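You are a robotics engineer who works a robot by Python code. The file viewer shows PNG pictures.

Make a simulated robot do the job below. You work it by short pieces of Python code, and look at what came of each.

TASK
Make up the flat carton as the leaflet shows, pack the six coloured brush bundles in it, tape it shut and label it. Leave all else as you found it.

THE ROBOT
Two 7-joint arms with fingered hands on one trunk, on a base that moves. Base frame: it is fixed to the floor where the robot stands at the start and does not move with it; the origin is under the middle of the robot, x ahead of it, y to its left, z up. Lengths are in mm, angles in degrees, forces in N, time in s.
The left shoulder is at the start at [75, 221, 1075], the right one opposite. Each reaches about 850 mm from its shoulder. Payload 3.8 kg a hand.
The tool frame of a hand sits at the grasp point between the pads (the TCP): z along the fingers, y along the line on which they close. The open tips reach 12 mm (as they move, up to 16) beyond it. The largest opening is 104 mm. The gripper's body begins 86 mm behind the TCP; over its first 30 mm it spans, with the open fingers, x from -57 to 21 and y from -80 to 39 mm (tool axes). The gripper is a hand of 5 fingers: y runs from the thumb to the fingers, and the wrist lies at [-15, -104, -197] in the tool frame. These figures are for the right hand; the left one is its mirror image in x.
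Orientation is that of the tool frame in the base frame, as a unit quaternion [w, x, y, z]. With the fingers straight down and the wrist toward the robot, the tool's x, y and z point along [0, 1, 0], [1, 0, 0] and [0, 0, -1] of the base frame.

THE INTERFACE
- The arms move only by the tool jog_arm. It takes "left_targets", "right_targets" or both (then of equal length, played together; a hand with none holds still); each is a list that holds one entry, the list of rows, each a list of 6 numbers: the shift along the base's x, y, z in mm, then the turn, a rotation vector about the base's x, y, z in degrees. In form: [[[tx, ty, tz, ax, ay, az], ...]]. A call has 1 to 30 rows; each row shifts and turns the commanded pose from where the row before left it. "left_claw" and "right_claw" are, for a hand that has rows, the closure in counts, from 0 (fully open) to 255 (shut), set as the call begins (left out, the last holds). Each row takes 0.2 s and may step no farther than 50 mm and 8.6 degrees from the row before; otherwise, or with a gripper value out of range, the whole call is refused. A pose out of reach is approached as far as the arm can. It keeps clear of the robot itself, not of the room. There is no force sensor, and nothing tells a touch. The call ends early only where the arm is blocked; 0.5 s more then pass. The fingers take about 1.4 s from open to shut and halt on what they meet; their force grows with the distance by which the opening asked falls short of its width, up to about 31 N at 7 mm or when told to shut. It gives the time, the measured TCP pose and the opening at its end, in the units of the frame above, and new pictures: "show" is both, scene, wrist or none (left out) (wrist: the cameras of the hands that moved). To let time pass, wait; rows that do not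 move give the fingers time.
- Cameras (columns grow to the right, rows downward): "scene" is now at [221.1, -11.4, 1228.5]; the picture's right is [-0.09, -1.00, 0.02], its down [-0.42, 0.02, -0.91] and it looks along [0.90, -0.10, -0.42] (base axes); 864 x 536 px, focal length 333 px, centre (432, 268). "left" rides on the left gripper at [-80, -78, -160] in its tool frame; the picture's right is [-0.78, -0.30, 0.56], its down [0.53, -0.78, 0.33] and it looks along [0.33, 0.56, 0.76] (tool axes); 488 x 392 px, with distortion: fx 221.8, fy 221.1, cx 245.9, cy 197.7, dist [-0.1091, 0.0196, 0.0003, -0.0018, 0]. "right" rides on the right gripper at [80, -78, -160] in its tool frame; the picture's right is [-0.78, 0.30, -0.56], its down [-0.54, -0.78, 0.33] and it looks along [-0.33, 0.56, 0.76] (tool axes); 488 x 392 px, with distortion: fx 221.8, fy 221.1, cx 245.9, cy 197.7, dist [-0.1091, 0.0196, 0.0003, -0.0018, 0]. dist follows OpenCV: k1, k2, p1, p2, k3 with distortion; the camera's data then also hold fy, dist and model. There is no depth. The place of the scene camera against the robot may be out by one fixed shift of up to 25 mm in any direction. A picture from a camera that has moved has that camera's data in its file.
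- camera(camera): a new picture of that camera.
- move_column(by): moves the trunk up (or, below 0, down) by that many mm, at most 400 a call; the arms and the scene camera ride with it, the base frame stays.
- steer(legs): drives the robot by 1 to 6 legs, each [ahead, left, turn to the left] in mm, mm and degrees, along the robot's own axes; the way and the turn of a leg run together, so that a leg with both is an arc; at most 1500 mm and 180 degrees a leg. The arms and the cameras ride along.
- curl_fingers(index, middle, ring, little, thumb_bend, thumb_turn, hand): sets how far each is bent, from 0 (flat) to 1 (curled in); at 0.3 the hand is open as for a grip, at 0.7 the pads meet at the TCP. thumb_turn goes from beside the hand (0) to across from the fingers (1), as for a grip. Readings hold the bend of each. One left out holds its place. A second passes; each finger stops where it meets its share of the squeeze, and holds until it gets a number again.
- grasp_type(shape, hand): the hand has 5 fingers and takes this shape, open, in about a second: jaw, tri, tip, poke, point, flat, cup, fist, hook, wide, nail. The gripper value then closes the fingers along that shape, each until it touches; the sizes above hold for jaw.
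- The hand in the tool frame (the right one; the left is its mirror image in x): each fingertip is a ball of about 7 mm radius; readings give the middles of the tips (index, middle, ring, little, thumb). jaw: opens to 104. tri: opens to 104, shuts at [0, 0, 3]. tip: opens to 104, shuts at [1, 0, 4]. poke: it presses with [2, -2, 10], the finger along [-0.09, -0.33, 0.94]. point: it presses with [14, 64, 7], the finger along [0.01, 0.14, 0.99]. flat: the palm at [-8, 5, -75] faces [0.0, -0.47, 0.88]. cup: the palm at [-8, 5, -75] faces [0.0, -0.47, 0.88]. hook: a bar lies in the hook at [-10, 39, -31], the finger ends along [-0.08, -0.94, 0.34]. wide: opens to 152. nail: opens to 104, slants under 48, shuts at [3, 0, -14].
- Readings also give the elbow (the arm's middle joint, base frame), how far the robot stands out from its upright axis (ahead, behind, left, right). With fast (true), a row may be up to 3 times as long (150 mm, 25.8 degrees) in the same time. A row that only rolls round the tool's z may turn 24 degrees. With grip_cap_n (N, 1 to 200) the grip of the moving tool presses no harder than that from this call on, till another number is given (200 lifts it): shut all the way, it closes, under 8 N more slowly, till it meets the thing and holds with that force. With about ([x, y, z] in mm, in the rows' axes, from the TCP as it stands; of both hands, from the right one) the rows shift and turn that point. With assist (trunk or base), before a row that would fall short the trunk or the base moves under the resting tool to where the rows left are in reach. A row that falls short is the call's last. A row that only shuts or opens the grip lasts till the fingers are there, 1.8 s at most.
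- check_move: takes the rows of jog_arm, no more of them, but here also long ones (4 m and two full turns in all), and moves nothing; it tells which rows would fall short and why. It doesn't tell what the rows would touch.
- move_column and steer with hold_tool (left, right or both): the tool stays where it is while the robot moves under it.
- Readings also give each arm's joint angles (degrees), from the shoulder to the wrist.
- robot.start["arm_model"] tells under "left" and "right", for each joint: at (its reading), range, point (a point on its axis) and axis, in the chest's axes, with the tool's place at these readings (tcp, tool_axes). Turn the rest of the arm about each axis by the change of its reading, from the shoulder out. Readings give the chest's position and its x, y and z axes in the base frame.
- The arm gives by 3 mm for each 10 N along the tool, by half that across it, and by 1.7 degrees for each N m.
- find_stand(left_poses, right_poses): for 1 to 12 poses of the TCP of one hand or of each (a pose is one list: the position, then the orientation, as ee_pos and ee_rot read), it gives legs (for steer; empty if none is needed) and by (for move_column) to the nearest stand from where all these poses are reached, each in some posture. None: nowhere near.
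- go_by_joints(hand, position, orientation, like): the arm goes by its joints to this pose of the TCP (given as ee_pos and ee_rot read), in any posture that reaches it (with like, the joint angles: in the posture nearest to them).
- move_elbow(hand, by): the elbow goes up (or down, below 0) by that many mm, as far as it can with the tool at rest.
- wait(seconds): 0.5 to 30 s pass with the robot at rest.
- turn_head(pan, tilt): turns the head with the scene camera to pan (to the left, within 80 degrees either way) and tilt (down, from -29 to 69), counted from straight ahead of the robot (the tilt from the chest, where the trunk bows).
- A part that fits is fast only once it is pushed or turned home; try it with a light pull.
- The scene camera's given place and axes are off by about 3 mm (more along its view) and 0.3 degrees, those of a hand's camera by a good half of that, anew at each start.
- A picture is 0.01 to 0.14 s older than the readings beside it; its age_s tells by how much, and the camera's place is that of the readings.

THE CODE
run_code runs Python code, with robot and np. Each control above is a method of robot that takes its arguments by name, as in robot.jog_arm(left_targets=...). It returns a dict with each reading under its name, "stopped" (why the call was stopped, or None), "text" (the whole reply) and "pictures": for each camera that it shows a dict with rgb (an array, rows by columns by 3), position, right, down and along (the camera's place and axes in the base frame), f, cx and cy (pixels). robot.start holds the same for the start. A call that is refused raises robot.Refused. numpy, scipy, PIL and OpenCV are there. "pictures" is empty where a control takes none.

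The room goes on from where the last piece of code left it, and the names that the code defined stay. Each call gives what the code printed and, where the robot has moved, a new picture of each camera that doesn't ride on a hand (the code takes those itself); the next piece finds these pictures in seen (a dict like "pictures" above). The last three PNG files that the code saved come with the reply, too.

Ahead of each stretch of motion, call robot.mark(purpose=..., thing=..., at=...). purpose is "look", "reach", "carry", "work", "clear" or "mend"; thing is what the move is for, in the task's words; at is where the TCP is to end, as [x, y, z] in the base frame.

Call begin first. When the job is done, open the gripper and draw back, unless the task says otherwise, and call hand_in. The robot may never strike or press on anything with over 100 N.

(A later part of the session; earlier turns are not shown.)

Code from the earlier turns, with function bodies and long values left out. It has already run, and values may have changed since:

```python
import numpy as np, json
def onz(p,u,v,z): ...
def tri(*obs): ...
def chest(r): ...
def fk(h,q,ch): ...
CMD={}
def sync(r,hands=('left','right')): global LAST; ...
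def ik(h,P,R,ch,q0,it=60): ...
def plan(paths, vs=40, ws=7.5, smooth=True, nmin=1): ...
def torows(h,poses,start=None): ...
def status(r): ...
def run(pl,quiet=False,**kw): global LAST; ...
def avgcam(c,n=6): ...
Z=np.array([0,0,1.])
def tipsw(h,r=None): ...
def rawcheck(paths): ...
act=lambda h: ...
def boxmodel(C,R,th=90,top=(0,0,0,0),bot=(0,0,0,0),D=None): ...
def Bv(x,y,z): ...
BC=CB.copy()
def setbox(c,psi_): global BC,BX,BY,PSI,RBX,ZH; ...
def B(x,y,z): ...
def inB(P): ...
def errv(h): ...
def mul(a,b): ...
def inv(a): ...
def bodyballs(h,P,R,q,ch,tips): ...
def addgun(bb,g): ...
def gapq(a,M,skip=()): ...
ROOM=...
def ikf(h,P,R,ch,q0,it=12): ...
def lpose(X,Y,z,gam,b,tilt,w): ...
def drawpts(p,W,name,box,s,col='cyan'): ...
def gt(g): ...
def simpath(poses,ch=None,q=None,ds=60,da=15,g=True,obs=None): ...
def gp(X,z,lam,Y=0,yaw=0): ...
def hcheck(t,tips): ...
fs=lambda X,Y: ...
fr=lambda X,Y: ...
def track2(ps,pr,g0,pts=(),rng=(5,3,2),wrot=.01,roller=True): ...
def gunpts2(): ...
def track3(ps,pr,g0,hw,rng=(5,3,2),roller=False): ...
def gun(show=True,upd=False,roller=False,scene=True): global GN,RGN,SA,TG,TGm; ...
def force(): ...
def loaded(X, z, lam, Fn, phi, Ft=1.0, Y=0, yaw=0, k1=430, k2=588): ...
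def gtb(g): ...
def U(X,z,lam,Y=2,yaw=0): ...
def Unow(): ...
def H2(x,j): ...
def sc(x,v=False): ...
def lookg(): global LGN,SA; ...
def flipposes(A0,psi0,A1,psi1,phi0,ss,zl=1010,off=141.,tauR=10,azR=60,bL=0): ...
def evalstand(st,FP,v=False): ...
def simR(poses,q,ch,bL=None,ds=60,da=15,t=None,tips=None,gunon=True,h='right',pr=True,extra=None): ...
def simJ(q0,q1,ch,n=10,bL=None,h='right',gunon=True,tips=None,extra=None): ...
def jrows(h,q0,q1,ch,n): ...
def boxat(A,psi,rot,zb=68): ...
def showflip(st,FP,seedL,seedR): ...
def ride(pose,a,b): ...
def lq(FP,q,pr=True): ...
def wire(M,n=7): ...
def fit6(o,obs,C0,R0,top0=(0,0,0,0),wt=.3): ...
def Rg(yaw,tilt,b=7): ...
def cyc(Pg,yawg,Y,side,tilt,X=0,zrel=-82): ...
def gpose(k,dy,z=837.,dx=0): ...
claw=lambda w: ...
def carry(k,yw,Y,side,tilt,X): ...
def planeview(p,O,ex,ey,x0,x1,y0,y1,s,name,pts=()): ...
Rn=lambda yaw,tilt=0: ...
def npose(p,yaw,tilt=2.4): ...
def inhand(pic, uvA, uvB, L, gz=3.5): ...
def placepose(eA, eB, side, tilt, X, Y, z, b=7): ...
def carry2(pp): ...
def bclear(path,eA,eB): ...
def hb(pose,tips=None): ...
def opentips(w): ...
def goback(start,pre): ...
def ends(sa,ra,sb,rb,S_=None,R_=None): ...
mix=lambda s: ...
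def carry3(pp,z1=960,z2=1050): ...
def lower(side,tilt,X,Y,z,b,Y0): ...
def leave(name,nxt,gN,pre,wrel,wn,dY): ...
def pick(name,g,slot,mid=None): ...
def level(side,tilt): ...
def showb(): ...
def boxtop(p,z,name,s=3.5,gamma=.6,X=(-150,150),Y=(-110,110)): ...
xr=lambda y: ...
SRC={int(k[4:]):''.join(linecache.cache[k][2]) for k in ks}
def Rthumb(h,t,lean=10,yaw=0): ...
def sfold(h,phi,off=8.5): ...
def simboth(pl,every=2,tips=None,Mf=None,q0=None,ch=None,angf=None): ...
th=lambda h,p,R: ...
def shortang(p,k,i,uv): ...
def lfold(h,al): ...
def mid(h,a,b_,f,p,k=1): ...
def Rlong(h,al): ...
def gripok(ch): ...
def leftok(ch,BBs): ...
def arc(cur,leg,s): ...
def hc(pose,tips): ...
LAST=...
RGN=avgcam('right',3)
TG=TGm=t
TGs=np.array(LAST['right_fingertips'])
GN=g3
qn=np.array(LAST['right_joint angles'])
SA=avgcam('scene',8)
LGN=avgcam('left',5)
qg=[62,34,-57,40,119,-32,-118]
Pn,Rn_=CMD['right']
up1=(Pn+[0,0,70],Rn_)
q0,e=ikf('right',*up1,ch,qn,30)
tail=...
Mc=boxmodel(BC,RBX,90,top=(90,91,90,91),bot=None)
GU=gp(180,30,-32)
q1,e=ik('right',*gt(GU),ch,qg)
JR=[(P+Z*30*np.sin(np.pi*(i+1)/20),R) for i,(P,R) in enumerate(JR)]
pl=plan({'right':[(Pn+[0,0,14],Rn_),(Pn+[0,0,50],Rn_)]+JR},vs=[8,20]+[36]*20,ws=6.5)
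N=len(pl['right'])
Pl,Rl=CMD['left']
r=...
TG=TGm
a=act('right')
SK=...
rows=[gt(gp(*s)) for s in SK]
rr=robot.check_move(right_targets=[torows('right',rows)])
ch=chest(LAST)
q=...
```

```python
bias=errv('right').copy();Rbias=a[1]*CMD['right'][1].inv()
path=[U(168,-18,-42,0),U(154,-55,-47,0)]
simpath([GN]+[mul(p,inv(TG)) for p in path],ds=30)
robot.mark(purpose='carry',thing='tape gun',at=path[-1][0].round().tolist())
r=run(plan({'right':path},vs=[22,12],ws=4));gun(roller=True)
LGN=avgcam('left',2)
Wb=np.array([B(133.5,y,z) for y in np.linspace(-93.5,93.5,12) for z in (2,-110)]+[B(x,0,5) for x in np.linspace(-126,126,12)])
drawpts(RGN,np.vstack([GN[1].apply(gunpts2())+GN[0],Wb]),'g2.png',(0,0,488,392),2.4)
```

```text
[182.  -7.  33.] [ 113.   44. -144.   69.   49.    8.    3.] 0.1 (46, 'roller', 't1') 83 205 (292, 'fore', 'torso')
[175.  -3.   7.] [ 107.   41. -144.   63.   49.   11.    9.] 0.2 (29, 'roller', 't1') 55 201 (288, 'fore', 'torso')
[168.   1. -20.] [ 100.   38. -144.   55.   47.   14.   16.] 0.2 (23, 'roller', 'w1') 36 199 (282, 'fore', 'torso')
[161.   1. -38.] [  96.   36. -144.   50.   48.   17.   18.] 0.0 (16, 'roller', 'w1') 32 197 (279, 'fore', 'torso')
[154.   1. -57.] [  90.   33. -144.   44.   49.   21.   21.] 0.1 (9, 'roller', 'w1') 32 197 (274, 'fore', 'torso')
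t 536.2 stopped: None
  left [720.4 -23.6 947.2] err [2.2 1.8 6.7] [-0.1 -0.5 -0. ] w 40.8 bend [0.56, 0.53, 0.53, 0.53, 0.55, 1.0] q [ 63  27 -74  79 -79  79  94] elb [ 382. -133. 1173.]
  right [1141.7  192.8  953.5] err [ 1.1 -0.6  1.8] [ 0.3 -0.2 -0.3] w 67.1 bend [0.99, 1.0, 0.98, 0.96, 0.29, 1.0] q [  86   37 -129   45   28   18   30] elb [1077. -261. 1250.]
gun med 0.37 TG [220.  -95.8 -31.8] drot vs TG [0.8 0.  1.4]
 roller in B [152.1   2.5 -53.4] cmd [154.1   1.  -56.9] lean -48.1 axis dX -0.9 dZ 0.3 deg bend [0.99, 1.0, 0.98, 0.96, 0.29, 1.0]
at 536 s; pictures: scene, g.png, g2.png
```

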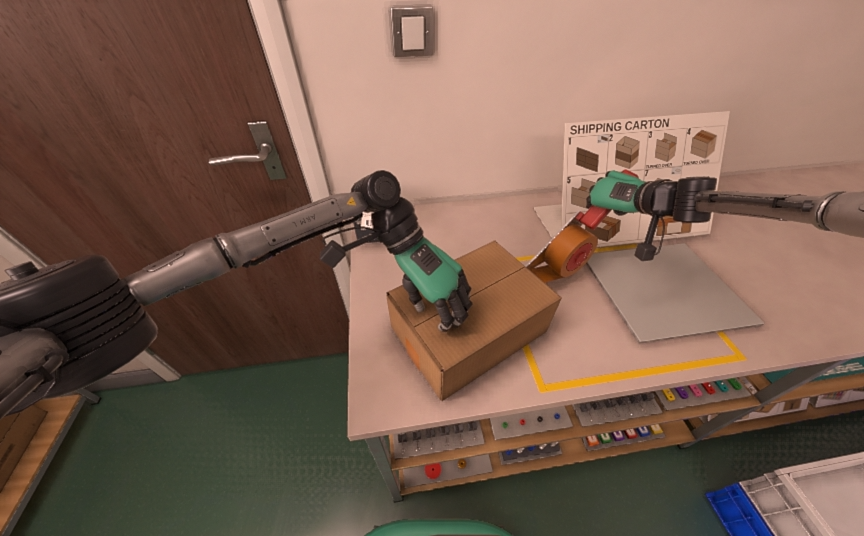

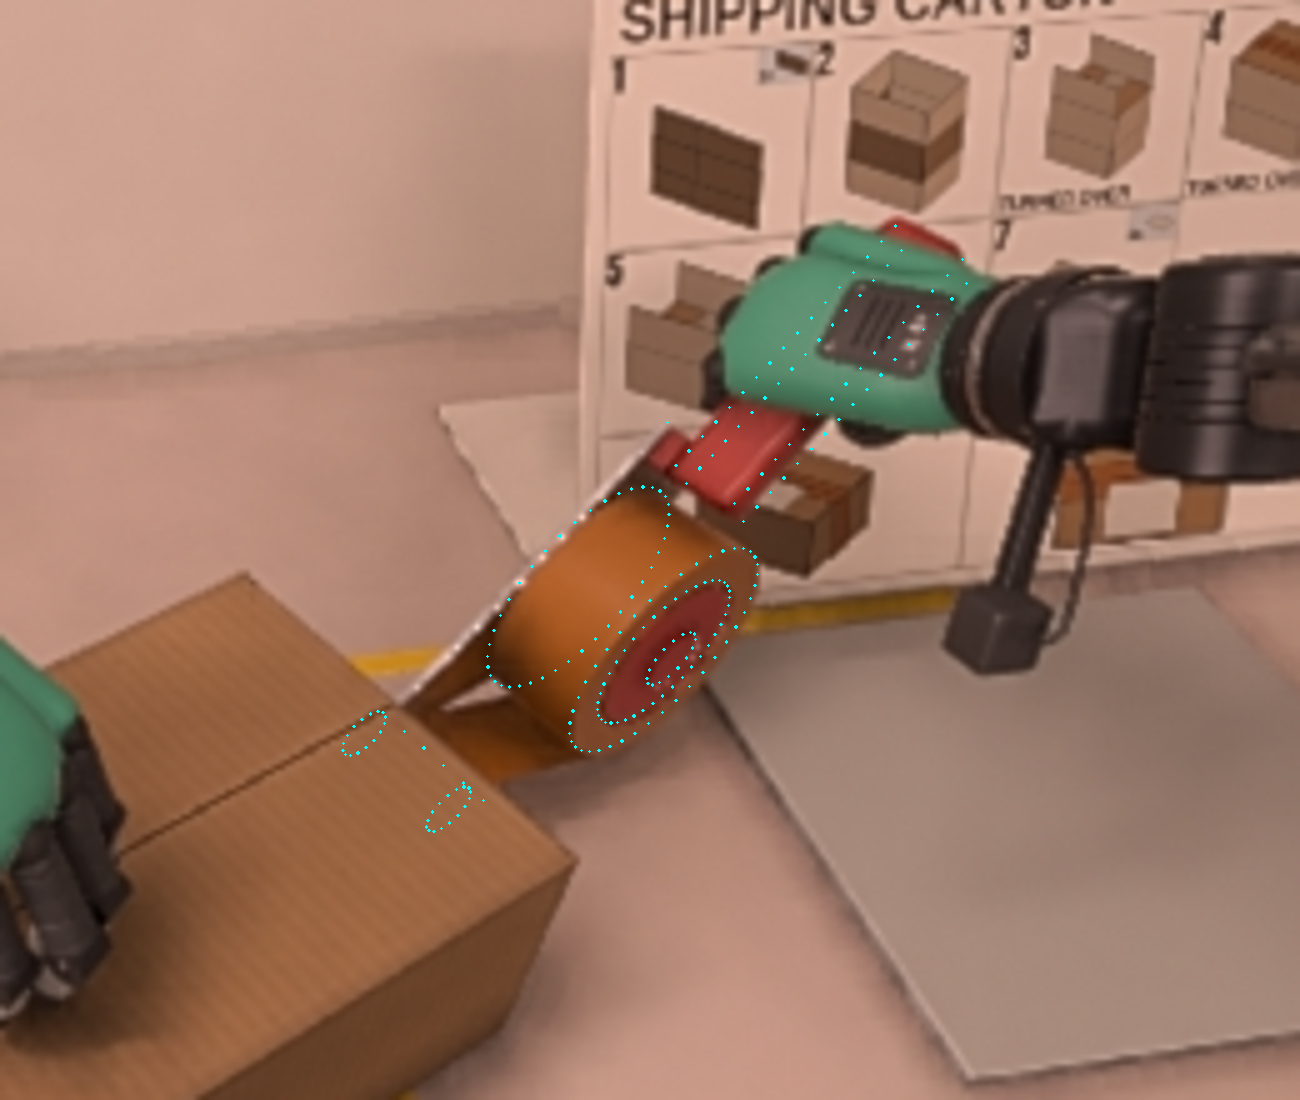

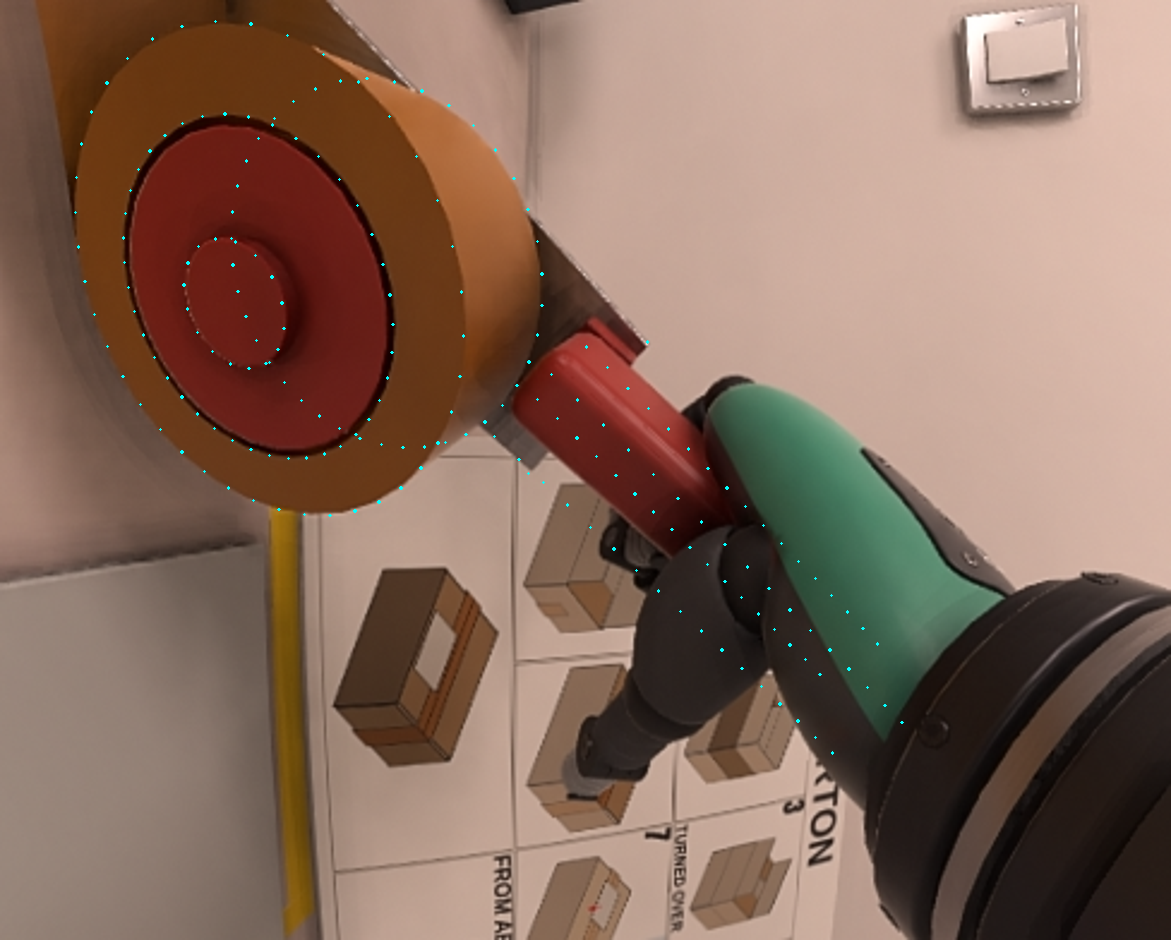

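```python
TGm=TG;a=act('right');bias=errv('right').copy();Rbias=a[1]*CMD['right'][1].inv();e0=bias.copy();er0=Rbias;print(Unow())
W1=[U(146,-56,-47,0),loaded(145,-56,-47,7.5,0,0)]
W2=[loaded(145,-50,-47,7.5,0,1),loaded(145,-4,-44,7.5,0,1)]
W3=[U(143,8,-41,0),U(138,19,-35,0),U(131,21,-22,0),U(127,20,-8,0),U(127,18,4,0)]
W4=[U(127,10,5,0),U(100,10,5,0),U(25,10,6,0)]
TAIL=[gt(gp(*s)) for s in [(-40,10,7),(-118,10,9),(-135,18,25),(-153,14,43)]]
sv=CMD['right'];rows=[]
for W_,vs,ws in((W1,8,2),(W2,12,2),(W3,12,5),(W4,40,3)):
    p_=plan({'right':W_},vs=vs,ws=ws)['right'];rows+=p_;CMD['right']=p_[-1];print(len(p_))
CMD['right']=sv
print(len(rows));print(rawcheck({'right':(rows+TAIL)[-30:] if len(rows)+4>30 else rows+TAIL}))
q=np.array(LAST['right_joint angles']);ch=chest(LAST)
for p_ in rows+TAIL:
    q,e=ikf('right',*p_,ch,q,60);print(inB(mul(p_,inv(TG))[0])[0].round(),q.round(),round(e,1),fk('right',q,ch)[2][3].round())
```

```text
(array([155.2,   1.3, -56.6]), np.float64(-46.8), array([-0.4, -0.3]))
3
6
20
3
32
right hand would fall short: row 30 (row 30: joint 2, 6 at its end (1 is at the shoulder); short by 25.0 mm and 5.0 degrees; another posture of the arm reaches the last pose; with assist the robot looks for a place from which the rows are in reach)

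[146.   0. -56.] [  86.   37. -129.   46.   28.   17.   30.] 0.1 [1080. -259. 1255.]
[140.  -0. -51.] [  87.   37. -130.   46.   28.   18.   32.] 0.1 [1080. -259. 1257.]
[135.  -0. -44.] [  87.   37. -132.   46.   28.   19.   35.] 0.2 [1079. -257. 1259.]
[133.  -0. -31.] [  90.   37. -133.   47.   28.   20.   37.] 0.0 [1081. -258. 1268.]
[133.  -0. -22.] [  92.   38. -134.   50.   27.   18.   37.] 0.3 [1086. -261. 1277.]
[133.  -0. -14.] [  94.   39. -135.   53.   27.   17.   37.] 0.3 [1089. -264. 1286.]
[133.  -0.  -5.] [  96.   40. -136.   55.   26.   16.   38.] 0.3 [1092. -267. 1295.]
[132.  -0.   4.] [  98.   40. -137.   57.   26.   15.   38.] 0.3 [1094. -269. 1303.]
[132.  -0.  12.] [ 101.   41. -139.   59.   25.   14.   39.] 0.3 [1095. -272. 1312.]
[136.  -0.  10.] [ 103.   42. -138.   63.   24.   10.   36.] 0.0 [1100. -278. 1319.]
[141.  -0.   8.] [ 104.   44. -137.   66.   22.    6.   34.] 0.0 [1105. -284. 1324.]
[142.  -0.  11.] [ 106.   45. -137.   69.   21.    4.   33.] 0.0 [1108. -288. 1330.]
[140.  -0.  14.] [ 108.   46. -137.   73.   21.    1.   32.] 0.0 [1111. -293. 1337.]
[137.  -0.  18.] [ 110.   46. -137.   76.   20.   -2.   31.] 0.0 [1113. -298. 1343.]
[136.  -0.  19.] [ 111.   47. -137.   79.   19.   -6.   30.] 0.0 [1115. -302. 1347.]
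[135.  -0.  19.] [ 112.   48. -137.   82.   17.   -9.   29.] 0.0 [1118. -307. 1350.]
[133.  -0.  20.] [ 113.   49. -136.   85.   16.  -13.   28.] 0.0 [1119. -310. 1354.]
[132.  -0.  20.] [ 114.   49. -136.   88.   15.  -16.   27.] 0.0 [1120. -313. 1357.]
[130.  -0.  20.] [ 115.   50. -136.   91.   13.  -19.   26.] 0.0 [1121. -315. 1360.]
[129.  -0.  20.] [ 116.   50. -136.   94.   12.  -23.   26.] 0.0 [1121. -317. 1362.]
[128.  -0.  20.] [ 117.   50. -136.   96.   11.  -26.   25.] 0.0 [1121. -318. 1365.]
[127.  -0.  20.] [ 118.   50. -136.   99.    9.  -30.   24.] 0.0 [1121. -318. 1368.]
[126.  -0.  20.] [ 118.   49. -136.  101.    8.  -33.   23.] 0.0 [1119. -318. 1370.]
[126.  -0.  19.] [ 119.   49. -136.  103.    7.  -36.   23.] 0.0 [1118. -316. 1373.]
[125.  -0.  19.] [ 119.   48. -136.  105.    6.  -40.   22.] 0.0 [1116. -314. 1375.]
[125.  -0.  18.] [ 119.   47. -136.  107.    5.  -43.   21.] 0.0 [1113. -312. 1377.]
[125.  -0.  18.] [ 120.   46. -136.  109.    4.  -47.   20.] 0.0 [1110. -308. 1379.]
[125.  -0.  17.] [ 120.   45. -136.  110.    3.  -50.   20.] 0.0 [1106. -304. 1381.]
[125.  -0.  17.] [ 120.   44. -137.  112.    2.  -54.   19.] 0.0 [1102. -299. 1383.]
[99. -0.  9.] [ 118.   41. -136.  114.    2.  -60.   19.] 0.0 [1092. -287. 1383.]
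[61. -0.  9.] [ 117.   37. -134.  118.    5.  -66.   19.] 0.0 [1077. -272. 1386.]
[23. -0.  9.] [ 116.   32. -131.  120.    7.  -73.   19.] 0.0 [1058. -256. 1388.]
[-40.  -0.  10.] [ 114.   23. -126.  122.   13.  -84.   19.] 0.1 [1016. -227. 1388.]
[-118.    0.   10.] [ 111.    9. -120.  120.   19.  -96.   18.] 0.2 [ 950. -198. 1379.]
[-135.    0.   18.] [ 110.  -10. -120.  111.   22. -109.    9.] 0.0 [ 854. -189. 1373.]
[-153.    0.   14.] [ 35.  -9. -86.  95. -67. -90. -59.] 0.0 [ 834. -302. 1060.]
at 536 s; pictures: scene
```

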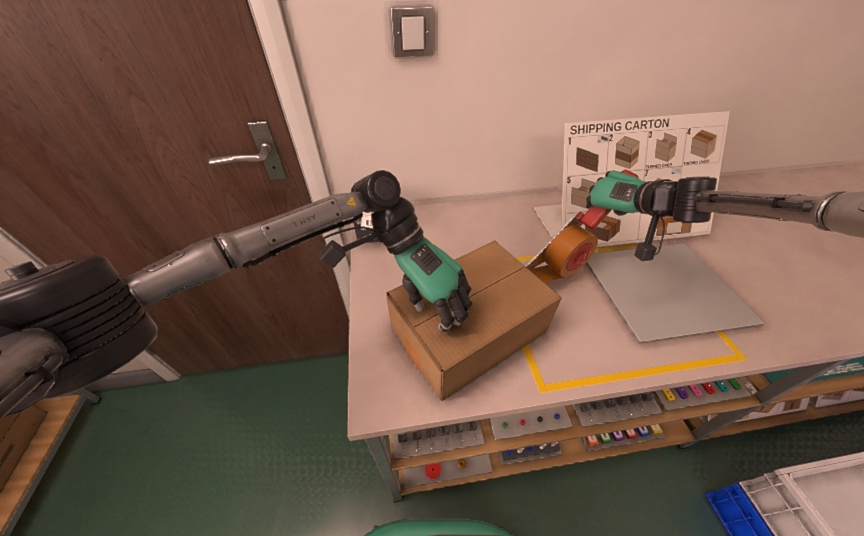

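```python
import inspect
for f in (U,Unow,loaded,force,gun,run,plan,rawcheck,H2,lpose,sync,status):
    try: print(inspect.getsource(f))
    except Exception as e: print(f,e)
print(status())
```

```text
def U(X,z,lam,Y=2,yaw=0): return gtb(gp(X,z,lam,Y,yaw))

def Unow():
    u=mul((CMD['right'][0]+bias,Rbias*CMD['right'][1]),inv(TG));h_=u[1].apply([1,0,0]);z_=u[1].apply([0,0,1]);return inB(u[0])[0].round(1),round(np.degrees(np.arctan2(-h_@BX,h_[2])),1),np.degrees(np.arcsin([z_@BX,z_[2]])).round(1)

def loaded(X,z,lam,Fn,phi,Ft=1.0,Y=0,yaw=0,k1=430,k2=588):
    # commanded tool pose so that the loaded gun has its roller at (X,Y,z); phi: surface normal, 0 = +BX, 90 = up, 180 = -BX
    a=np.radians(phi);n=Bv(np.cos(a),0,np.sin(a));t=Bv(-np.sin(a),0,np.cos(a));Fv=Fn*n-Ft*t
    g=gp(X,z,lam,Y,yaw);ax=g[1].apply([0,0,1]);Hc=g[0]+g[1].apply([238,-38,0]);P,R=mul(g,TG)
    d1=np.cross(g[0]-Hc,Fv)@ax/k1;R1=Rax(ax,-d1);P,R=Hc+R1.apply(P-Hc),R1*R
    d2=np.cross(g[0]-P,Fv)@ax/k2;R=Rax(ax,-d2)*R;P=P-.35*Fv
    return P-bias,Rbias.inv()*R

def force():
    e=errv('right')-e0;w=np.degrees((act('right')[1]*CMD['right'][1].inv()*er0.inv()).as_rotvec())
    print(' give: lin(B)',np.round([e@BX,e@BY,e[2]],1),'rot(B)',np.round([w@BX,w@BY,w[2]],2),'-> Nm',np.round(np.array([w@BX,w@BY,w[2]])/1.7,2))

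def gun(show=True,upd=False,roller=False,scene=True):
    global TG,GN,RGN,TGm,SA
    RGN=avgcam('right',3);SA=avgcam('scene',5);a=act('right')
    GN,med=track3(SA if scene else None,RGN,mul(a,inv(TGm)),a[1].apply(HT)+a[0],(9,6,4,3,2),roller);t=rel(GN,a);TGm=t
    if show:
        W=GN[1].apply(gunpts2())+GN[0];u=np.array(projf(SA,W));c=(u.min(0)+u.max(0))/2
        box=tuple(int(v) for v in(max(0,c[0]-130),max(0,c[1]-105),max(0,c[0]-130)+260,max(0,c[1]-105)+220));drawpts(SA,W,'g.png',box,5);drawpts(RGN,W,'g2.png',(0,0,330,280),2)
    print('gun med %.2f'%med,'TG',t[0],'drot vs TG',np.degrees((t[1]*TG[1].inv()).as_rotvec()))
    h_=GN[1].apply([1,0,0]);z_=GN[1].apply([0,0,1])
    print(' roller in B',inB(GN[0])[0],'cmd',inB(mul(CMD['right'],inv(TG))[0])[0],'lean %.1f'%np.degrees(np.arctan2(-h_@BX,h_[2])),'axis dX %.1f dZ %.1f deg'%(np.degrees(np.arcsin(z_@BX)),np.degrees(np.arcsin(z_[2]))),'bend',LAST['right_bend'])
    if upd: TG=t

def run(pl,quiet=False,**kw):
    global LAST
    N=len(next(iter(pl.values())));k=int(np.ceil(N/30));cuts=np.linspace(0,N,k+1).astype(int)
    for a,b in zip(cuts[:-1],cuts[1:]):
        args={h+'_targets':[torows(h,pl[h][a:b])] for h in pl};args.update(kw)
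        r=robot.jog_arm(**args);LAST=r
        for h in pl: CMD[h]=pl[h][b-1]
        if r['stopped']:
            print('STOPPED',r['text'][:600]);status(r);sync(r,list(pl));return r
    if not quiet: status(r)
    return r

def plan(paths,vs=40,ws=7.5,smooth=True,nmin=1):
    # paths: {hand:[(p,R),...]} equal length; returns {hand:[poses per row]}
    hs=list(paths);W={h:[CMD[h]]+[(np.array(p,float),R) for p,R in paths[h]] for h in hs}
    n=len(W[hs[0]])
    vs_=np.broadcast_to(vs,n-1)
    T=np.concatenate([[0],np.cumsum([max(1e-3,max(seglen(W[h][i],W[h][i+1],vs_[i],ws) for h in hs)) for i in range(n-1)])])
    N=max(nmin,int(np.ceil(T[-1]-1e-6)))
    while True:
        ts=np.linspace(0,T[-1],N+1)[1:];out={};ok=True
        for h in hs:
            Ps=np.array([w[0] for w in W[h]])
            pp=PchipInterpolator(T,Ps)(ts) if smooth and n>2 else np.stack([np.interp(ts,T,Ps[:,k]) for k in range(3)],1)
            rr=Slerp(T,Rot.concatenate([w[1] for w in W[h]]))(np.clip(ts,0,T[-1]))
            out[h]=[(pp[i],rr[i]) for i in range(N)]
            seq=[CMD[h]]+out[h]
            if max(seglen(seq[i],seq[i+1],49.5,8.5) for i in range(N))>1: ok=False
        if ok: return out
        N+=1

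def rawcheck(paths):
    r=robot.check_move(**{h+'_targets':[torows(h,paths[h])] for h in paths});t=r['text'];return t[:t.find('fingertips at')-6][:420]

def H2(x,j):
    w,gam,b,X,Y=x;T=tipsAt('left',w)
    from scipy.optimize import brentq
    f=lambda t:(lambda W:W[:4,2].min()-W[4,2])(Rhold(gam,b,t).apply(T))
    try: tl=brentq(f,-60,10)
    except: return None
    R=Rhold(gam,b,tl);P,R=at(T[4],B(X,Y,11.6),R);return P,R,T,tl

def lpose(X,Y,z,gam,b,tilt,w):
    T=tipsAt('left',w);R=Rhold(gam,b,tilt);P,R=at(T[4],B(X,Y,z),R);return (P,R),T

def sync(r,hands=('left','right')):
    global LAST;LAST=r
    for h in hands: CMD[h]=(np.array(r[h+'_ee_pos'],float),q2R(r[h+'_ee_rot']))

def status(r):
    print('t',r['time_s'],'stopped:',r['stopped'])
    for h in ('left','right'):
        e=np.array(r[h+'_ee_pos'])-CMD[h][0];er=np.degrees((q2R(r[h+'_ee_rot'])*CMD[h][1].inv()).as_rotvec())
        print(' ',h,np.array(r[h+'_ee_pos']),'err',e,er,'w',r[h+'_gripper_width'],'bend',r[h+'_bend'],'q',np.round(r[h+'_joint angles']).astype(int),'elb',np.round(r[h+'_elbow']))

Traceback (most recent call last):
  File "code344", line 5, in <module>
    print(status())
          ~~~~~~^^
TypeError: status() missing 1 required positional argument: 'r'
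at 536 s; pictures: none, as the robot has not moved
```

```python
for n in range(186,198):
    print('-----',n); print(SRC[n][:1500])
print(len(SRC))
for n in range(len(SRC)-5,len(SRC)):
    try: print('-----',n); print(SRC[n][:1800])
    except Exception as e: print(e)
status(LAST)
```

```text
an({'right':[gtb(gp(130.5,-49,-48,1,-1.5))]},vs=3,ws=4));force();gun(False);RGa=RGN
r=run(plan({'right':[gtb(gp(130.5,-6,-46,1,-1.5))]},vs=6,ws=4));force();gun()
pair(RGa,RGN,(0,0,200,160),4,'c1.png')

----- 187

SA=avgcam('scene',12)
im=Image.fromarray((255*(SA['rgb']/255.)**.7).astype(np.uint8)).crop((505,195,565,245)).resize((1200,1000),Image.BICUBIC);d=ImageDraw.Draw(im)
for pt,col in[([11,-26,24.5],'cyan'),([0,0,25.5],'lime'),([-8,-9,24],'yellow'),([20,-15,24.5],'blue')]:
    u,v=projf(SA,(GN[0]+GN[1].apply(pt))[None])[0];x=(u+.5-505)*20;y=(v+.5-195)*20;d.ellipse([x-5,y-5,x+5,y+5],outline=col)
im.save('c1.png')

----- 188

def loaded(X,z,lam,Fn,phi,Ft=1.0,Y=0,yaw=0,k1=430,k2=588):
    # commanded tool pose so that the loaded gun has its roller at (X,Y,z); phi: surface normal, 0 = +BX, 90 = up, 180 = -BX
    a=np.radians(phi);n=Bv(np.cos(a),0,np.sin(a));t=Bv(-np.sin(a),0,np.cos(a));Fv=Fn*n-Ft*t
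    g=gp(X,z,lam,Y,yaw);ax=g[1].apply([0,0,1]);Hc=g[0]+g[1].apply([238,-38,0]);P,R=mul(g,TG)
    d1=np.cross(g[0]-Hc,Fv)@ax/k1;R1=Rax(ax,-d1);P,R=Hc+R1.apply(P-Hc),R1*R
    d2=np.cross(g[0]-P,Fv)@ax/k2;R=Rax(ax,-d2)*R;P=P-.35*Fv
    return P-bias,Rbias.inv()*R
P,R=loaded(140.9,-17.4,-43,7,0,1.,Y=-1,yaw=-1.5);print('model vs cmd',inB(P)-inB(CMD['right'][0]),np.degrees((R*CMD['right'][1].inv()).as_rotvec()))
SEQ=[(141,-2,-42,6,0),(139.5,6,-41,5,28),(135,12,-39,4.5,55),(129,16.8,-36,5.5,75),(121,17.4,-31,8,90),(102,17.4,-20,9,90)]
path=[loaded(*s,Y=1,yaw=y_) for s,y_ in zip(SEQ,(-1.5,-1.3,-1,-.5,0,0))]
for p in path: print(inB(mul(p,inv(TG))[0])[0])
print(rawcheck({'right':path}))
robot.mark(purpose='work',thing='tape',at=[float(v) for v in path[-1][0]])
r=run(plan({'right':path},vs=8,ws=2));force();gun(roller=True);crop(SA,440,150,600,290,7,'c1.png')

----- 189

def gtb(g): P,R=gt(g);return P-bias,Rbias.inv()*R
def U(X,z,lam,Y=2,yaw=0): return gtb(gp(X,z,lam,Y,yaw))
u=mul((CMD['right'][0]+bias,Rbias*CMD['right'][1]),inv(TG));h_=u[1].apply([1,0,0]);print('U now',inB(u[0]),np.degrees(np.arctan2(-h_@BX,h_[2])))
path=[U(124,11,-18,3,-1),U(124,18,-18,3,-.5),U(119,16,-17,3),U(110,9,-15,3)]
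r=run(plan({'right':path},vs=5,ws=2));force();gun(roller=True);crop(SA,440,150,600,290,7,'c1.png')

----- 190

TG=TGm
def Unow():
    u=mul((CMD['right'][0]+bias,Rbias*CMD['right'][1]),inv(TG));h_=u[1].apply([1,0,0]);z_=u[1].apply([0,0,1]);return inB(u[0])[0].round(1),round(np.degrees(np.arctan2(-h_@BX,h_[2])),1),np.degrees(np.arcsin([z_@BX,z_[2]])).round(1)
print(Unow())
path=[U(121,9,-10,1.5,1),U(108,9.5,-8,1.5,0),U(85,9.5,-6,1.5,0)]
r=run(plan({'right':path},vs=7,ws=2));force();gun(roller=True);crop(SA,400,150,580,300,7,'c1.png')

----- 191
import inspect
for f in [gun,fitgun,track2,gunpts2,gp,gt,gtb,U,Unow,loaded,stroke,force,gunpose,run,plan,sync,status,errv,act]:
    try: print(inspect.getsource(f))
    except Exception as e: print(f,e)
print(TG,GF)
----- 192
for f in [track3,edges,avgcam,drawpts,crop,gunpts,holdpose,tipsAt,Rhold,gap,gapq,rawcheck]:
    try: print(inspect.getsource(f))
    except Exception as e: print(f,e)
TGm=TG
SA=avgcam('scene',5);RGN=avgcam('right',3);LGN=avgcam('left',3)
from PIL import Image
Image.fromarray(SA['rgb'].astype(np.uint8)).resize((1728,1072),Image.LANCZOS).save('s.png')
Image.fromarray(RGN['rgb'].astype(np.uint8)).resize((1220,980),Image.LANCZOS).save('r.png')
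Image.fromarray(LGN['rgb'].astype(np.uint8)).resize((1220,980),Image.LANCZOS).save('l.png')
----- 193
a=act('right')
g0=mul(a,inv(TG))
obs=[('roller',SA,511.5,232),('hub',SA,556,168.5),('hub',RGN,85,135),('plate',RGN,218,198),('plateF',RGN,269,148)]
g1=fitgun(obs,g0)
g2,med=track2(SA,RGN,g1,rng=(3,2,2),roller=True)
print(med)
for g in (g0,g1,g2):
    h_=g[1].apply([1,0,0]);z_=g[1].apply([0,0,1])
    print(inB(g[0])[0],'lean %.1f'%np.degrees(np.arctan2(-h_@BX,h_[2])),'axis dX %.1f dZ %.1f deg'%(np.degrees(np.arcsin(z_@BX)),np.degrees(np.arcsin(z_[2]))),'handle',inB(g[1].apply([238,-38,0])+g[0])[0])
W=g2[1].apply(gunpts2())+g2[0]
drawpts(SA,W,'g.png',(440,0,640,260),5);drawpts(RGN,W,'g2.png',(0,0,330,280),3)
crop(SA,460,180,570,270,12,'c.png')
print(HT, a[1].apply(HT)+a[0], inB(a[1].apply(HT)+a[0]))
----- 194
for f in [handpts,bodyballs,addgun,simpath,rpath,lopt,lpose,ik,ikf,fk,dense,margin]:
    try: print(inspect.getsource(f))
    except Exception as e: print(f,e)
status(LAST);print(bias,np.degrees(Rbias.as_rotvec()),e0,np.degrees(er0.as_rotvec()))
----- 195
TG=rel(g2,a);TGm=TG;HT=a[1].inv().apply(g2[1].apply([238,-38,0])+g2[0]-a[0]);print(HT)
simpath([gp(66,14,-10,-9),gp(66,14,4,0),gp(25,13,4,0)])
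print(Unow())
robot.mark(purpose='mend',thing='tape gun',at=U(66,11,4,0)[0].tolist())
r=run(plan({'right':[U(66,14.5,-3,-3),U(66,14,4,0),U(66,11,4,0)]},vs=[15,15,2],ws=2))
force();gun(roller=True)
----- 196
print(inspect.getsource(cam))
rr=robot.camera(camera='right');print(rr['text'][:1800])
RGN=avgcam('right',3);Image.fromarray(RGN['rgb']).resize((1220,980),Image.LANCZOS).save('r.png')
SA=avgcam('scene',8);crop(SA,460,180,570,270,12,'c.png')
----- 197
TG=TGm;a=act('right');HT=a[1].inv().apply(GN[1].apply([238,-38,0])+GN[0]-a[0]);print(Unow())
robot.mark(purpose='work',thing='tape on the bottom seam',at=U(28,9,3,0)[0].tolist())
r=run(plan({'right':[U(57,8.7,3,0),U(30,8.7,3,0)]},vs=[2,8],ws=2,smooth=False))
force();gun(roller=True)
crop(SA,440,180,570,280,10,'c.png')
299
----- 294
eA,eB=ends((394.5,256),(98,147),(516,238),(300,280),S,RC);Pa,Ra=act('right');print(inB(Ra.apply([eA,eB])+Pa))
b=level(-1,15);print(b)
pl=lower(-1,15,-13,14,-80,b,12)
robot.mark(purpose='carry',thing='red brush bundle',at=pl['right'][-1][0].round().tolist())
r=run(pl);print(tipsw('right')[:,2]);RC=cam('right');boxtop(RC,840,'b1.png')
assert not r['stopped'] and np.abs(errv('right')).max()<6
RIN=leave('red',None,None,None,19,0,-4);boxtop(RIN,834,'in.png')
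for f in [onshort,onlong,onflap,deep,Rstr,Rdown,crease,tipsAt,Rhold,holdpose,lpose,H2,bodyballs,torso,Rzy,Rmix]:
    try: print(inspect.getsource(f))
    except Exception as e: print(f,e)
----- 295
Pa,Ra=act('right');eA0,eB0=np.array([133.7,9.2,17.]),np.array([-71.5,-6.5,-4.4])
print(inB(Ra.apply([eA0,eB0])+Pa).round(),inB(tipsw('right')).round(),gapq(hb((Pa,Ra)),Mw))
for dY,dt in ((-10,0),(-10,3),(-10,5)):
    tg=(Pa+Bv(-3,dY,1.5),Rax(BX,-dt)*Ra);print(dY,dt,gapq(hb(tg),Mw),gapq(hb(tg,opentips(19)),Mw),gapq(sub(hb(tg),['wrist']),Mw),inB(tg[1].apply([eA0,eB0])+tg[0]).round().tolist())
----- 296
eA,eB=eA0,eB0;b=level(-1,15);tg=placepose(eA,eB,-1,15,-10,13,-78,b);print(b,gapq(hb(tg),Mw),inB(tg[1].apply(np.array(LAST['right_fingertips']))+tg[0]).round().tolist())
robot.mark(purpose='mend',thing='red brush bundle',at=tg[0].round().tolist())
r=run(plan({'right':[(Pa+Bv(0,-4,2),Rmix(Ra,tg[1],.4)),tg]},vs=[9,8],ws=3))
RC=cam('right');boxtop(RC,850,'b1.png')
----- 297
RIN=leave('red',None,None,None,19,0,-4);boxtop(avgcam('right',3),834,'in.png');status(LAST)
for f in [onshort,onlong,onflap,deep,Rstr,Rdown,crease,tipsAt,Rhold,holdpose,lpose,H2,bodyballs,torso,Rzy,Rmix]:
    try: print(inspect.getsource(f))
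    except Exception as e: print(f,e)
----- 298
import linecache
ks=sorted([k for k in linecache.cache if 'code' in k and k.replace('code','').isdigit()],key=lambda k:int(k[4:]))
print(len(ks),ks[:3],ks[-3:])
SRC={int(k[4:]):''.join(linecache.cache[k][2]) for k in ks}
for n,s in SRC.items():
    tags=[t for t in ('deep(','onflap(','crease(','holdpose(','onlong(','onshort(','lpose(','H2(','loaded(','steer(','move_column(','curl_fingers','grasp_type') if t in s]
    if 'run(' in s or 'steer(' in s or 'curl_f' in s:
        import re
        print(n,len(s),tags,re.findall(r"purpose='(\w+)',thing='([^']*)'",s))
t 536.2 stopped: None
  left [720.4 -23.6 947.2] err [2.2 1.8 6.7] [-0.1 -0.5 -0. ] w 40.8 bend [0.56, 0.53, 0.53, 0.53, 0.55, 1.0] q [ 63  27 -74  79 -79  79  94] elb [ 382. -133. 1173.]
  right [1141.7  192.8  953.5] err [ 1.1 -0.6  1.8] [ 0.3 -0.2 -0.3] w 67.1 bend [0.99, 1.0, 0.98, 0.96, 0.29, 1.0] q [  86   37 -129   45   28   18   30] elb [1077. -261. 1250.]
at 536 s; pictures: none, as the robot has not moved
```

```python
import linecache
ks=sorted([k for k in linecache.cache if 'code' in k and k.replace('code','').isdigit()],key=lambda k:int(k[4:]))
SRC={int(k[4:]):''.join(linecache.cache[k][2]) for k in ks}
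for n in range(339,344):
    print('-----',n); print(SRC[n][:2200])
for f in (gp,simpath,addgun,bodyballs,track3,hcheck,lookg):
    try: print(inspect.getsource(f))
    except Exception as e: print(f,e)
SA=avgcam('scene',4);RGN=avgcam('right',3);LGN=avgcam('left',3)
from PIL import Image
Image.fromarray(SA['rgb'].astype(np.uint8)).resize((1728,1072),Image.LANCZOS).save('s.png')
Image.fromarray(RGN['rgb'].astype(np.uint8)).resize((1220,980),Image.LANCZOS).save('r.png')
Image.fromarray(LGN['rgb'].astype(np.uint8)).resize((1220,980),Image.LANCZOS).save('l.png')
```

```text
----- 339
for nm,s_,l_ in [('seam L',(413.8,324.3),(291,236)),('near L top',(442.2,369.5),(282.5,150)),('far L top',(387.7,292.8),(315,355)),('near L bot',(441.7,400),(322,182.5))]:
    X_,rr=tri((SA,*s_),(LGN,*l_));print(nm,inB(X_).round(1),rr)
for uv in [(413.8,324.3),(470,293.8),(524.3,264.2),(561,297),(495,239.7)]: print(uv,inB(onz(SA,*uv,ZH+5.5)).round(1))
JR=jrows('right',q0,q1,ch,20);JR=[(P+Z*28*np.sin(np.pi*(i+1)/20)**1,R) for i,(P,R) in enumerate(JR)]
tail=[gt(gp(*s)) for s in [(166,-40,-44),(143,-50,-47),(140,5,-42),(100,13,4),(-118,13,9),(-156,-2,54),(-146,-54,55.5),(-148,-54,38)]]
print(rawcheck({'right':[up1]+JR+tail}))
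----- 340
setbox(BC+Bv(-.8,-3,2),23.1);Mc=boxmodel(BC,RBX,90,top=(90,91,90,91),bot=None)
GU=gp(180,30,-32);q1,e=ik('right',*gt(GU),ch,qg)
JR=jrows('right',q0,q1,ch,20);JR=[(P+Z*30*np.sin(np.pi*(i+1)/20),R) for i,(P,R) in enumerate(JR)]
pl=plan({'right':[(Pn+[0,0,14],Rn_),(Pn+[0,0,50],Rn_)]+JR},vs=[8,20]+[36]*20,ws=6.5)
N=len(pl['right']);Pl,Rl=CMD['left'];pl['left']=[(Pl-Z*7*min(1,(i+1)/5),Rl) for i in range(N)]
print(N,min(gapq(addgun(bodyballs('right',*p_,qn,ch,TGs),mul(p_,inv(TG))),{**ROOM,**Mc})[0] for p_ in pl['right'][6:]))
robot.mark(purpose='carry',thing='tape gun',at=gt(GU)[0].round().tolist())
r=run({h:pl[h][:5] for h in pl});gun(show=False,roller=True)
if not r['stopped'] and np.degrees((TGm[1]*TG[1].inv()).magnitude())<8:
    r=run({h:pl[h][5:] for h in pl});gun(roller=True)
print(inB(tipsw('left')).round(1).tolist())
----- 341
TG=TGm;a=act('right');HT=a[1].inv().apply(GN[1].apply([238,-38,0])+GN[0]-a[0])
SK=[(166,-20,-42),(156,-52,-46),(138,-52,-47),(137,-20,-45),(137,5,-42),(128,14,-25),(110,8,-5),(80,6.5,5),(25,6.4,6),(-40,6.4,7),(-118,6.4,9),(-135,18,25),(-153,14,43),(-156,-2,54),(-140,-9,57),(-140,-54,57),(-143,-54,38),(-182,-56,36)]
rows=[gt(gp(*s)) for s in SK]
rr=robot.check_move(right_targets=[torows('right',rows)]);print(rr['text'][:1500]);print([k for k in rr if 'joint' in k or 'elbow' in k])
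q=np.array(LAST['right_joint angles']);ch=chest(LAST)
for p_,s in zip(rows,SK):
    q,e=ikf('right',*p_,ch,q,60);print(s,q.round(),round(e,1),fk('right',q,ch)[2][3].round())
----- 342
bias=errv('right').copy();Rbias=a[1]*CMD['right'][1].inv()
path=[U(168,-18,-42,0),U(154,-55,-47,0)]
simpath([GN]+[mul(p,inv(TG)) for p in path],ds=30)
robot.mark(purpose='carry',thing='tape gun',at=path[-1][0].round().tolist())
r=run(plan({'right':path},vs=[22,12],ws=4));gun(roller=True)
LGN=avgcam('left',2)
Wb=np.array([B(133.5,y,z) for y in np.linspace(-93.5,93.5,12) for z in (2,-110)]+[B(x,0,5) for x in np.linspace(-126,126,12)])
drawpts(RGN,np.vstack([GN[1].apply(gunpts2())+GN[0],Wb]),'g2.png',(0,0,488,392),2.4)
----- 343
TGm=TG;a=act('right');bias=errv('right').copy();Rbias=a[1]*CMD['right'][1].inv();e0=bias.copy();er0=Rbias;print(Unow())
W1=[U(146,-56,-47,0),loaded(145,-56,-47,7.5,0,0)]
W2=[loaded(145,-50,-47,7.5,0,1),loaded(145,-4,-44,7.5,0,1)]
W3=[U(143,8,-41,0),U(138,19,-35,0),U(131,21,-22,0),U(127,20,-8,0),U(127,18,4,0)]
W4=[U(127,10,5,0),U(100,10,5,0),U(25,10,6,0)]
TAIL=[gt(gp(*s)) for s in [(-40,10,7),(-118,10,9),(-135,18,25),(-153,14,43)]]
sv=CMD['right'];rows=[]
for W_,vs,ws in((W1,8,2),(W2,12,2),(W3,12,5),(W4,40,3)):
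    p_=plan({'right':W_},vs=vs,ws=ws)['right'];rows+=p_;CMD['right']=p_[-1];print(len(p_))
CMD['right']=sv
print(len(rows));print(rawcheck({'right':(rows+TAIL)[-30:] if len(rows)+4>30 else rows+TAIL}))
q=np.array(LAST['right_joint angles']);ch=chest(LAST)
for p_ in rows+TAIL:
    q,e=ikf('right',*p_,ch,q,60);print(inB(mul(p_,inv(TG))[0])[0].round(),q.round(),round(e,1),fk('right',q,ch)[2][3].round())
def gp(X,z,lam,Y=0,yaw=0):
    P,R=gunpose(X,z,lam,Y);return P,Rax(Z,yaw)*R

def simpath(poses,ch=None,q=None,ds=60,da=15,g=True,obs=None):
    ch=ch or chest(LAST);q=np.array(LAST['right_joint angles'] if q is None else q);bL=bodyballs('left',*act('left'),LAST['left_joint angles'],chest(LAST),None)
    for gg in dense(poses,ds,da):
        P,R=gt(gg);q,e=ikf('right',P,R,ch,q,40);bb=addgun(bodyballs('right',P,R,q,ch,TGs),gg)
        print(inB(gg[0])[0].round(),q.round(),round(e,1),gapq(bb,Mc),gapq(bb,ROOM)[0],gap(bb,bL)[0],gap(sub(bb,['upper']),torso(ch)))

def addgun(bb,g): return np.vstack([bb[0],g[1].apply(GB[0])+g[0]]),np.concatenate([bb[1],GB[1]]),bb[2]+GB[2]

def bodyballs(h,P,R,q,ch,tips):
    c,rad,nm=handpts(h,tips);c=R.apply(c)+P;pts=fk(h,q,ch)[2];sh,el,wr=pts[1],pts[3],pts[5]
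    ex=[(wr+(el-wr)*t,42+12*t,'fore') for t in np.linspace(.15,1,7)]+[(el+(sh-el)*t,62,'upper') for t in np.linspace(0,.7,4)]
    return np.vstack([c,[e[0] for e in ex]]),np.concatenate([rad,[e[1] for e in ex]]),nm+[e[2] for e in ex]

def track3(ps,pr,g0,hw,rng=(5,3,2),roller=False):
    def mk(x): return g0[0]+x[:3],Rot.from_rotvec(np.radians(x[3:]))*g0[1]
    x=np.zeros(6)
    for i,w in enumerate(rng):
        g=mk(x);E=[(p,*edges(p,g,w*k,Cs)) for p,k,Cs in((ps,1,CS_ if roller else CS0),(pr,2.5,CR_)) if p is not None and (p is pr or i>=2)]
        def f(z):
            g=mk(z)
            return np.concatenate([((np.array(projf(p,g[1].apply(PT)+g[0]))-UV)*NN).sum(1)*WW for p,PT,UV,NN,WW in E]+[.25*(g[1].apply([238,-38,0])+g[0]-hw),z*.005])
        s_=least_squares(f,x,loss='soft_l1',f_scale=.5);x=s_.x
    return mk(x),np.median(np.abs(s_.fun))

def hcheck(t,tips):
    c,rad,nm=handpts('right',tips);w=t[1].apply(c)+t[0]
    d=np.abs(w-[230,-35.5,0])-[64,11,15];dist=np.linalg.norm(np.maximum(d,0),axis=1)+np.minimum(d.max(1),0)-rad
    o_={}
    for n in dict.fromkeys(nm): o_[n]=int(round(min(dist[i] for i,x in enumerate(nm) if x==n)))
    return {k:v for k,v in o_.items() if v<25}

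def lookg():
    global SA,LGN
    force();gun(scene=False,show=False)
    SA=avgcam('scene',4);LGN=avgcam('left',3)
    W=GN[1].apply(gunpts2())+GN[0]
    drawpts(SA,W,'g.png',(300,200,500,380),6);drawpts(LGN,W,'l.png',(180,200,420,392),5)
at 536 s; pictures: s.png, r.png, l.png
```

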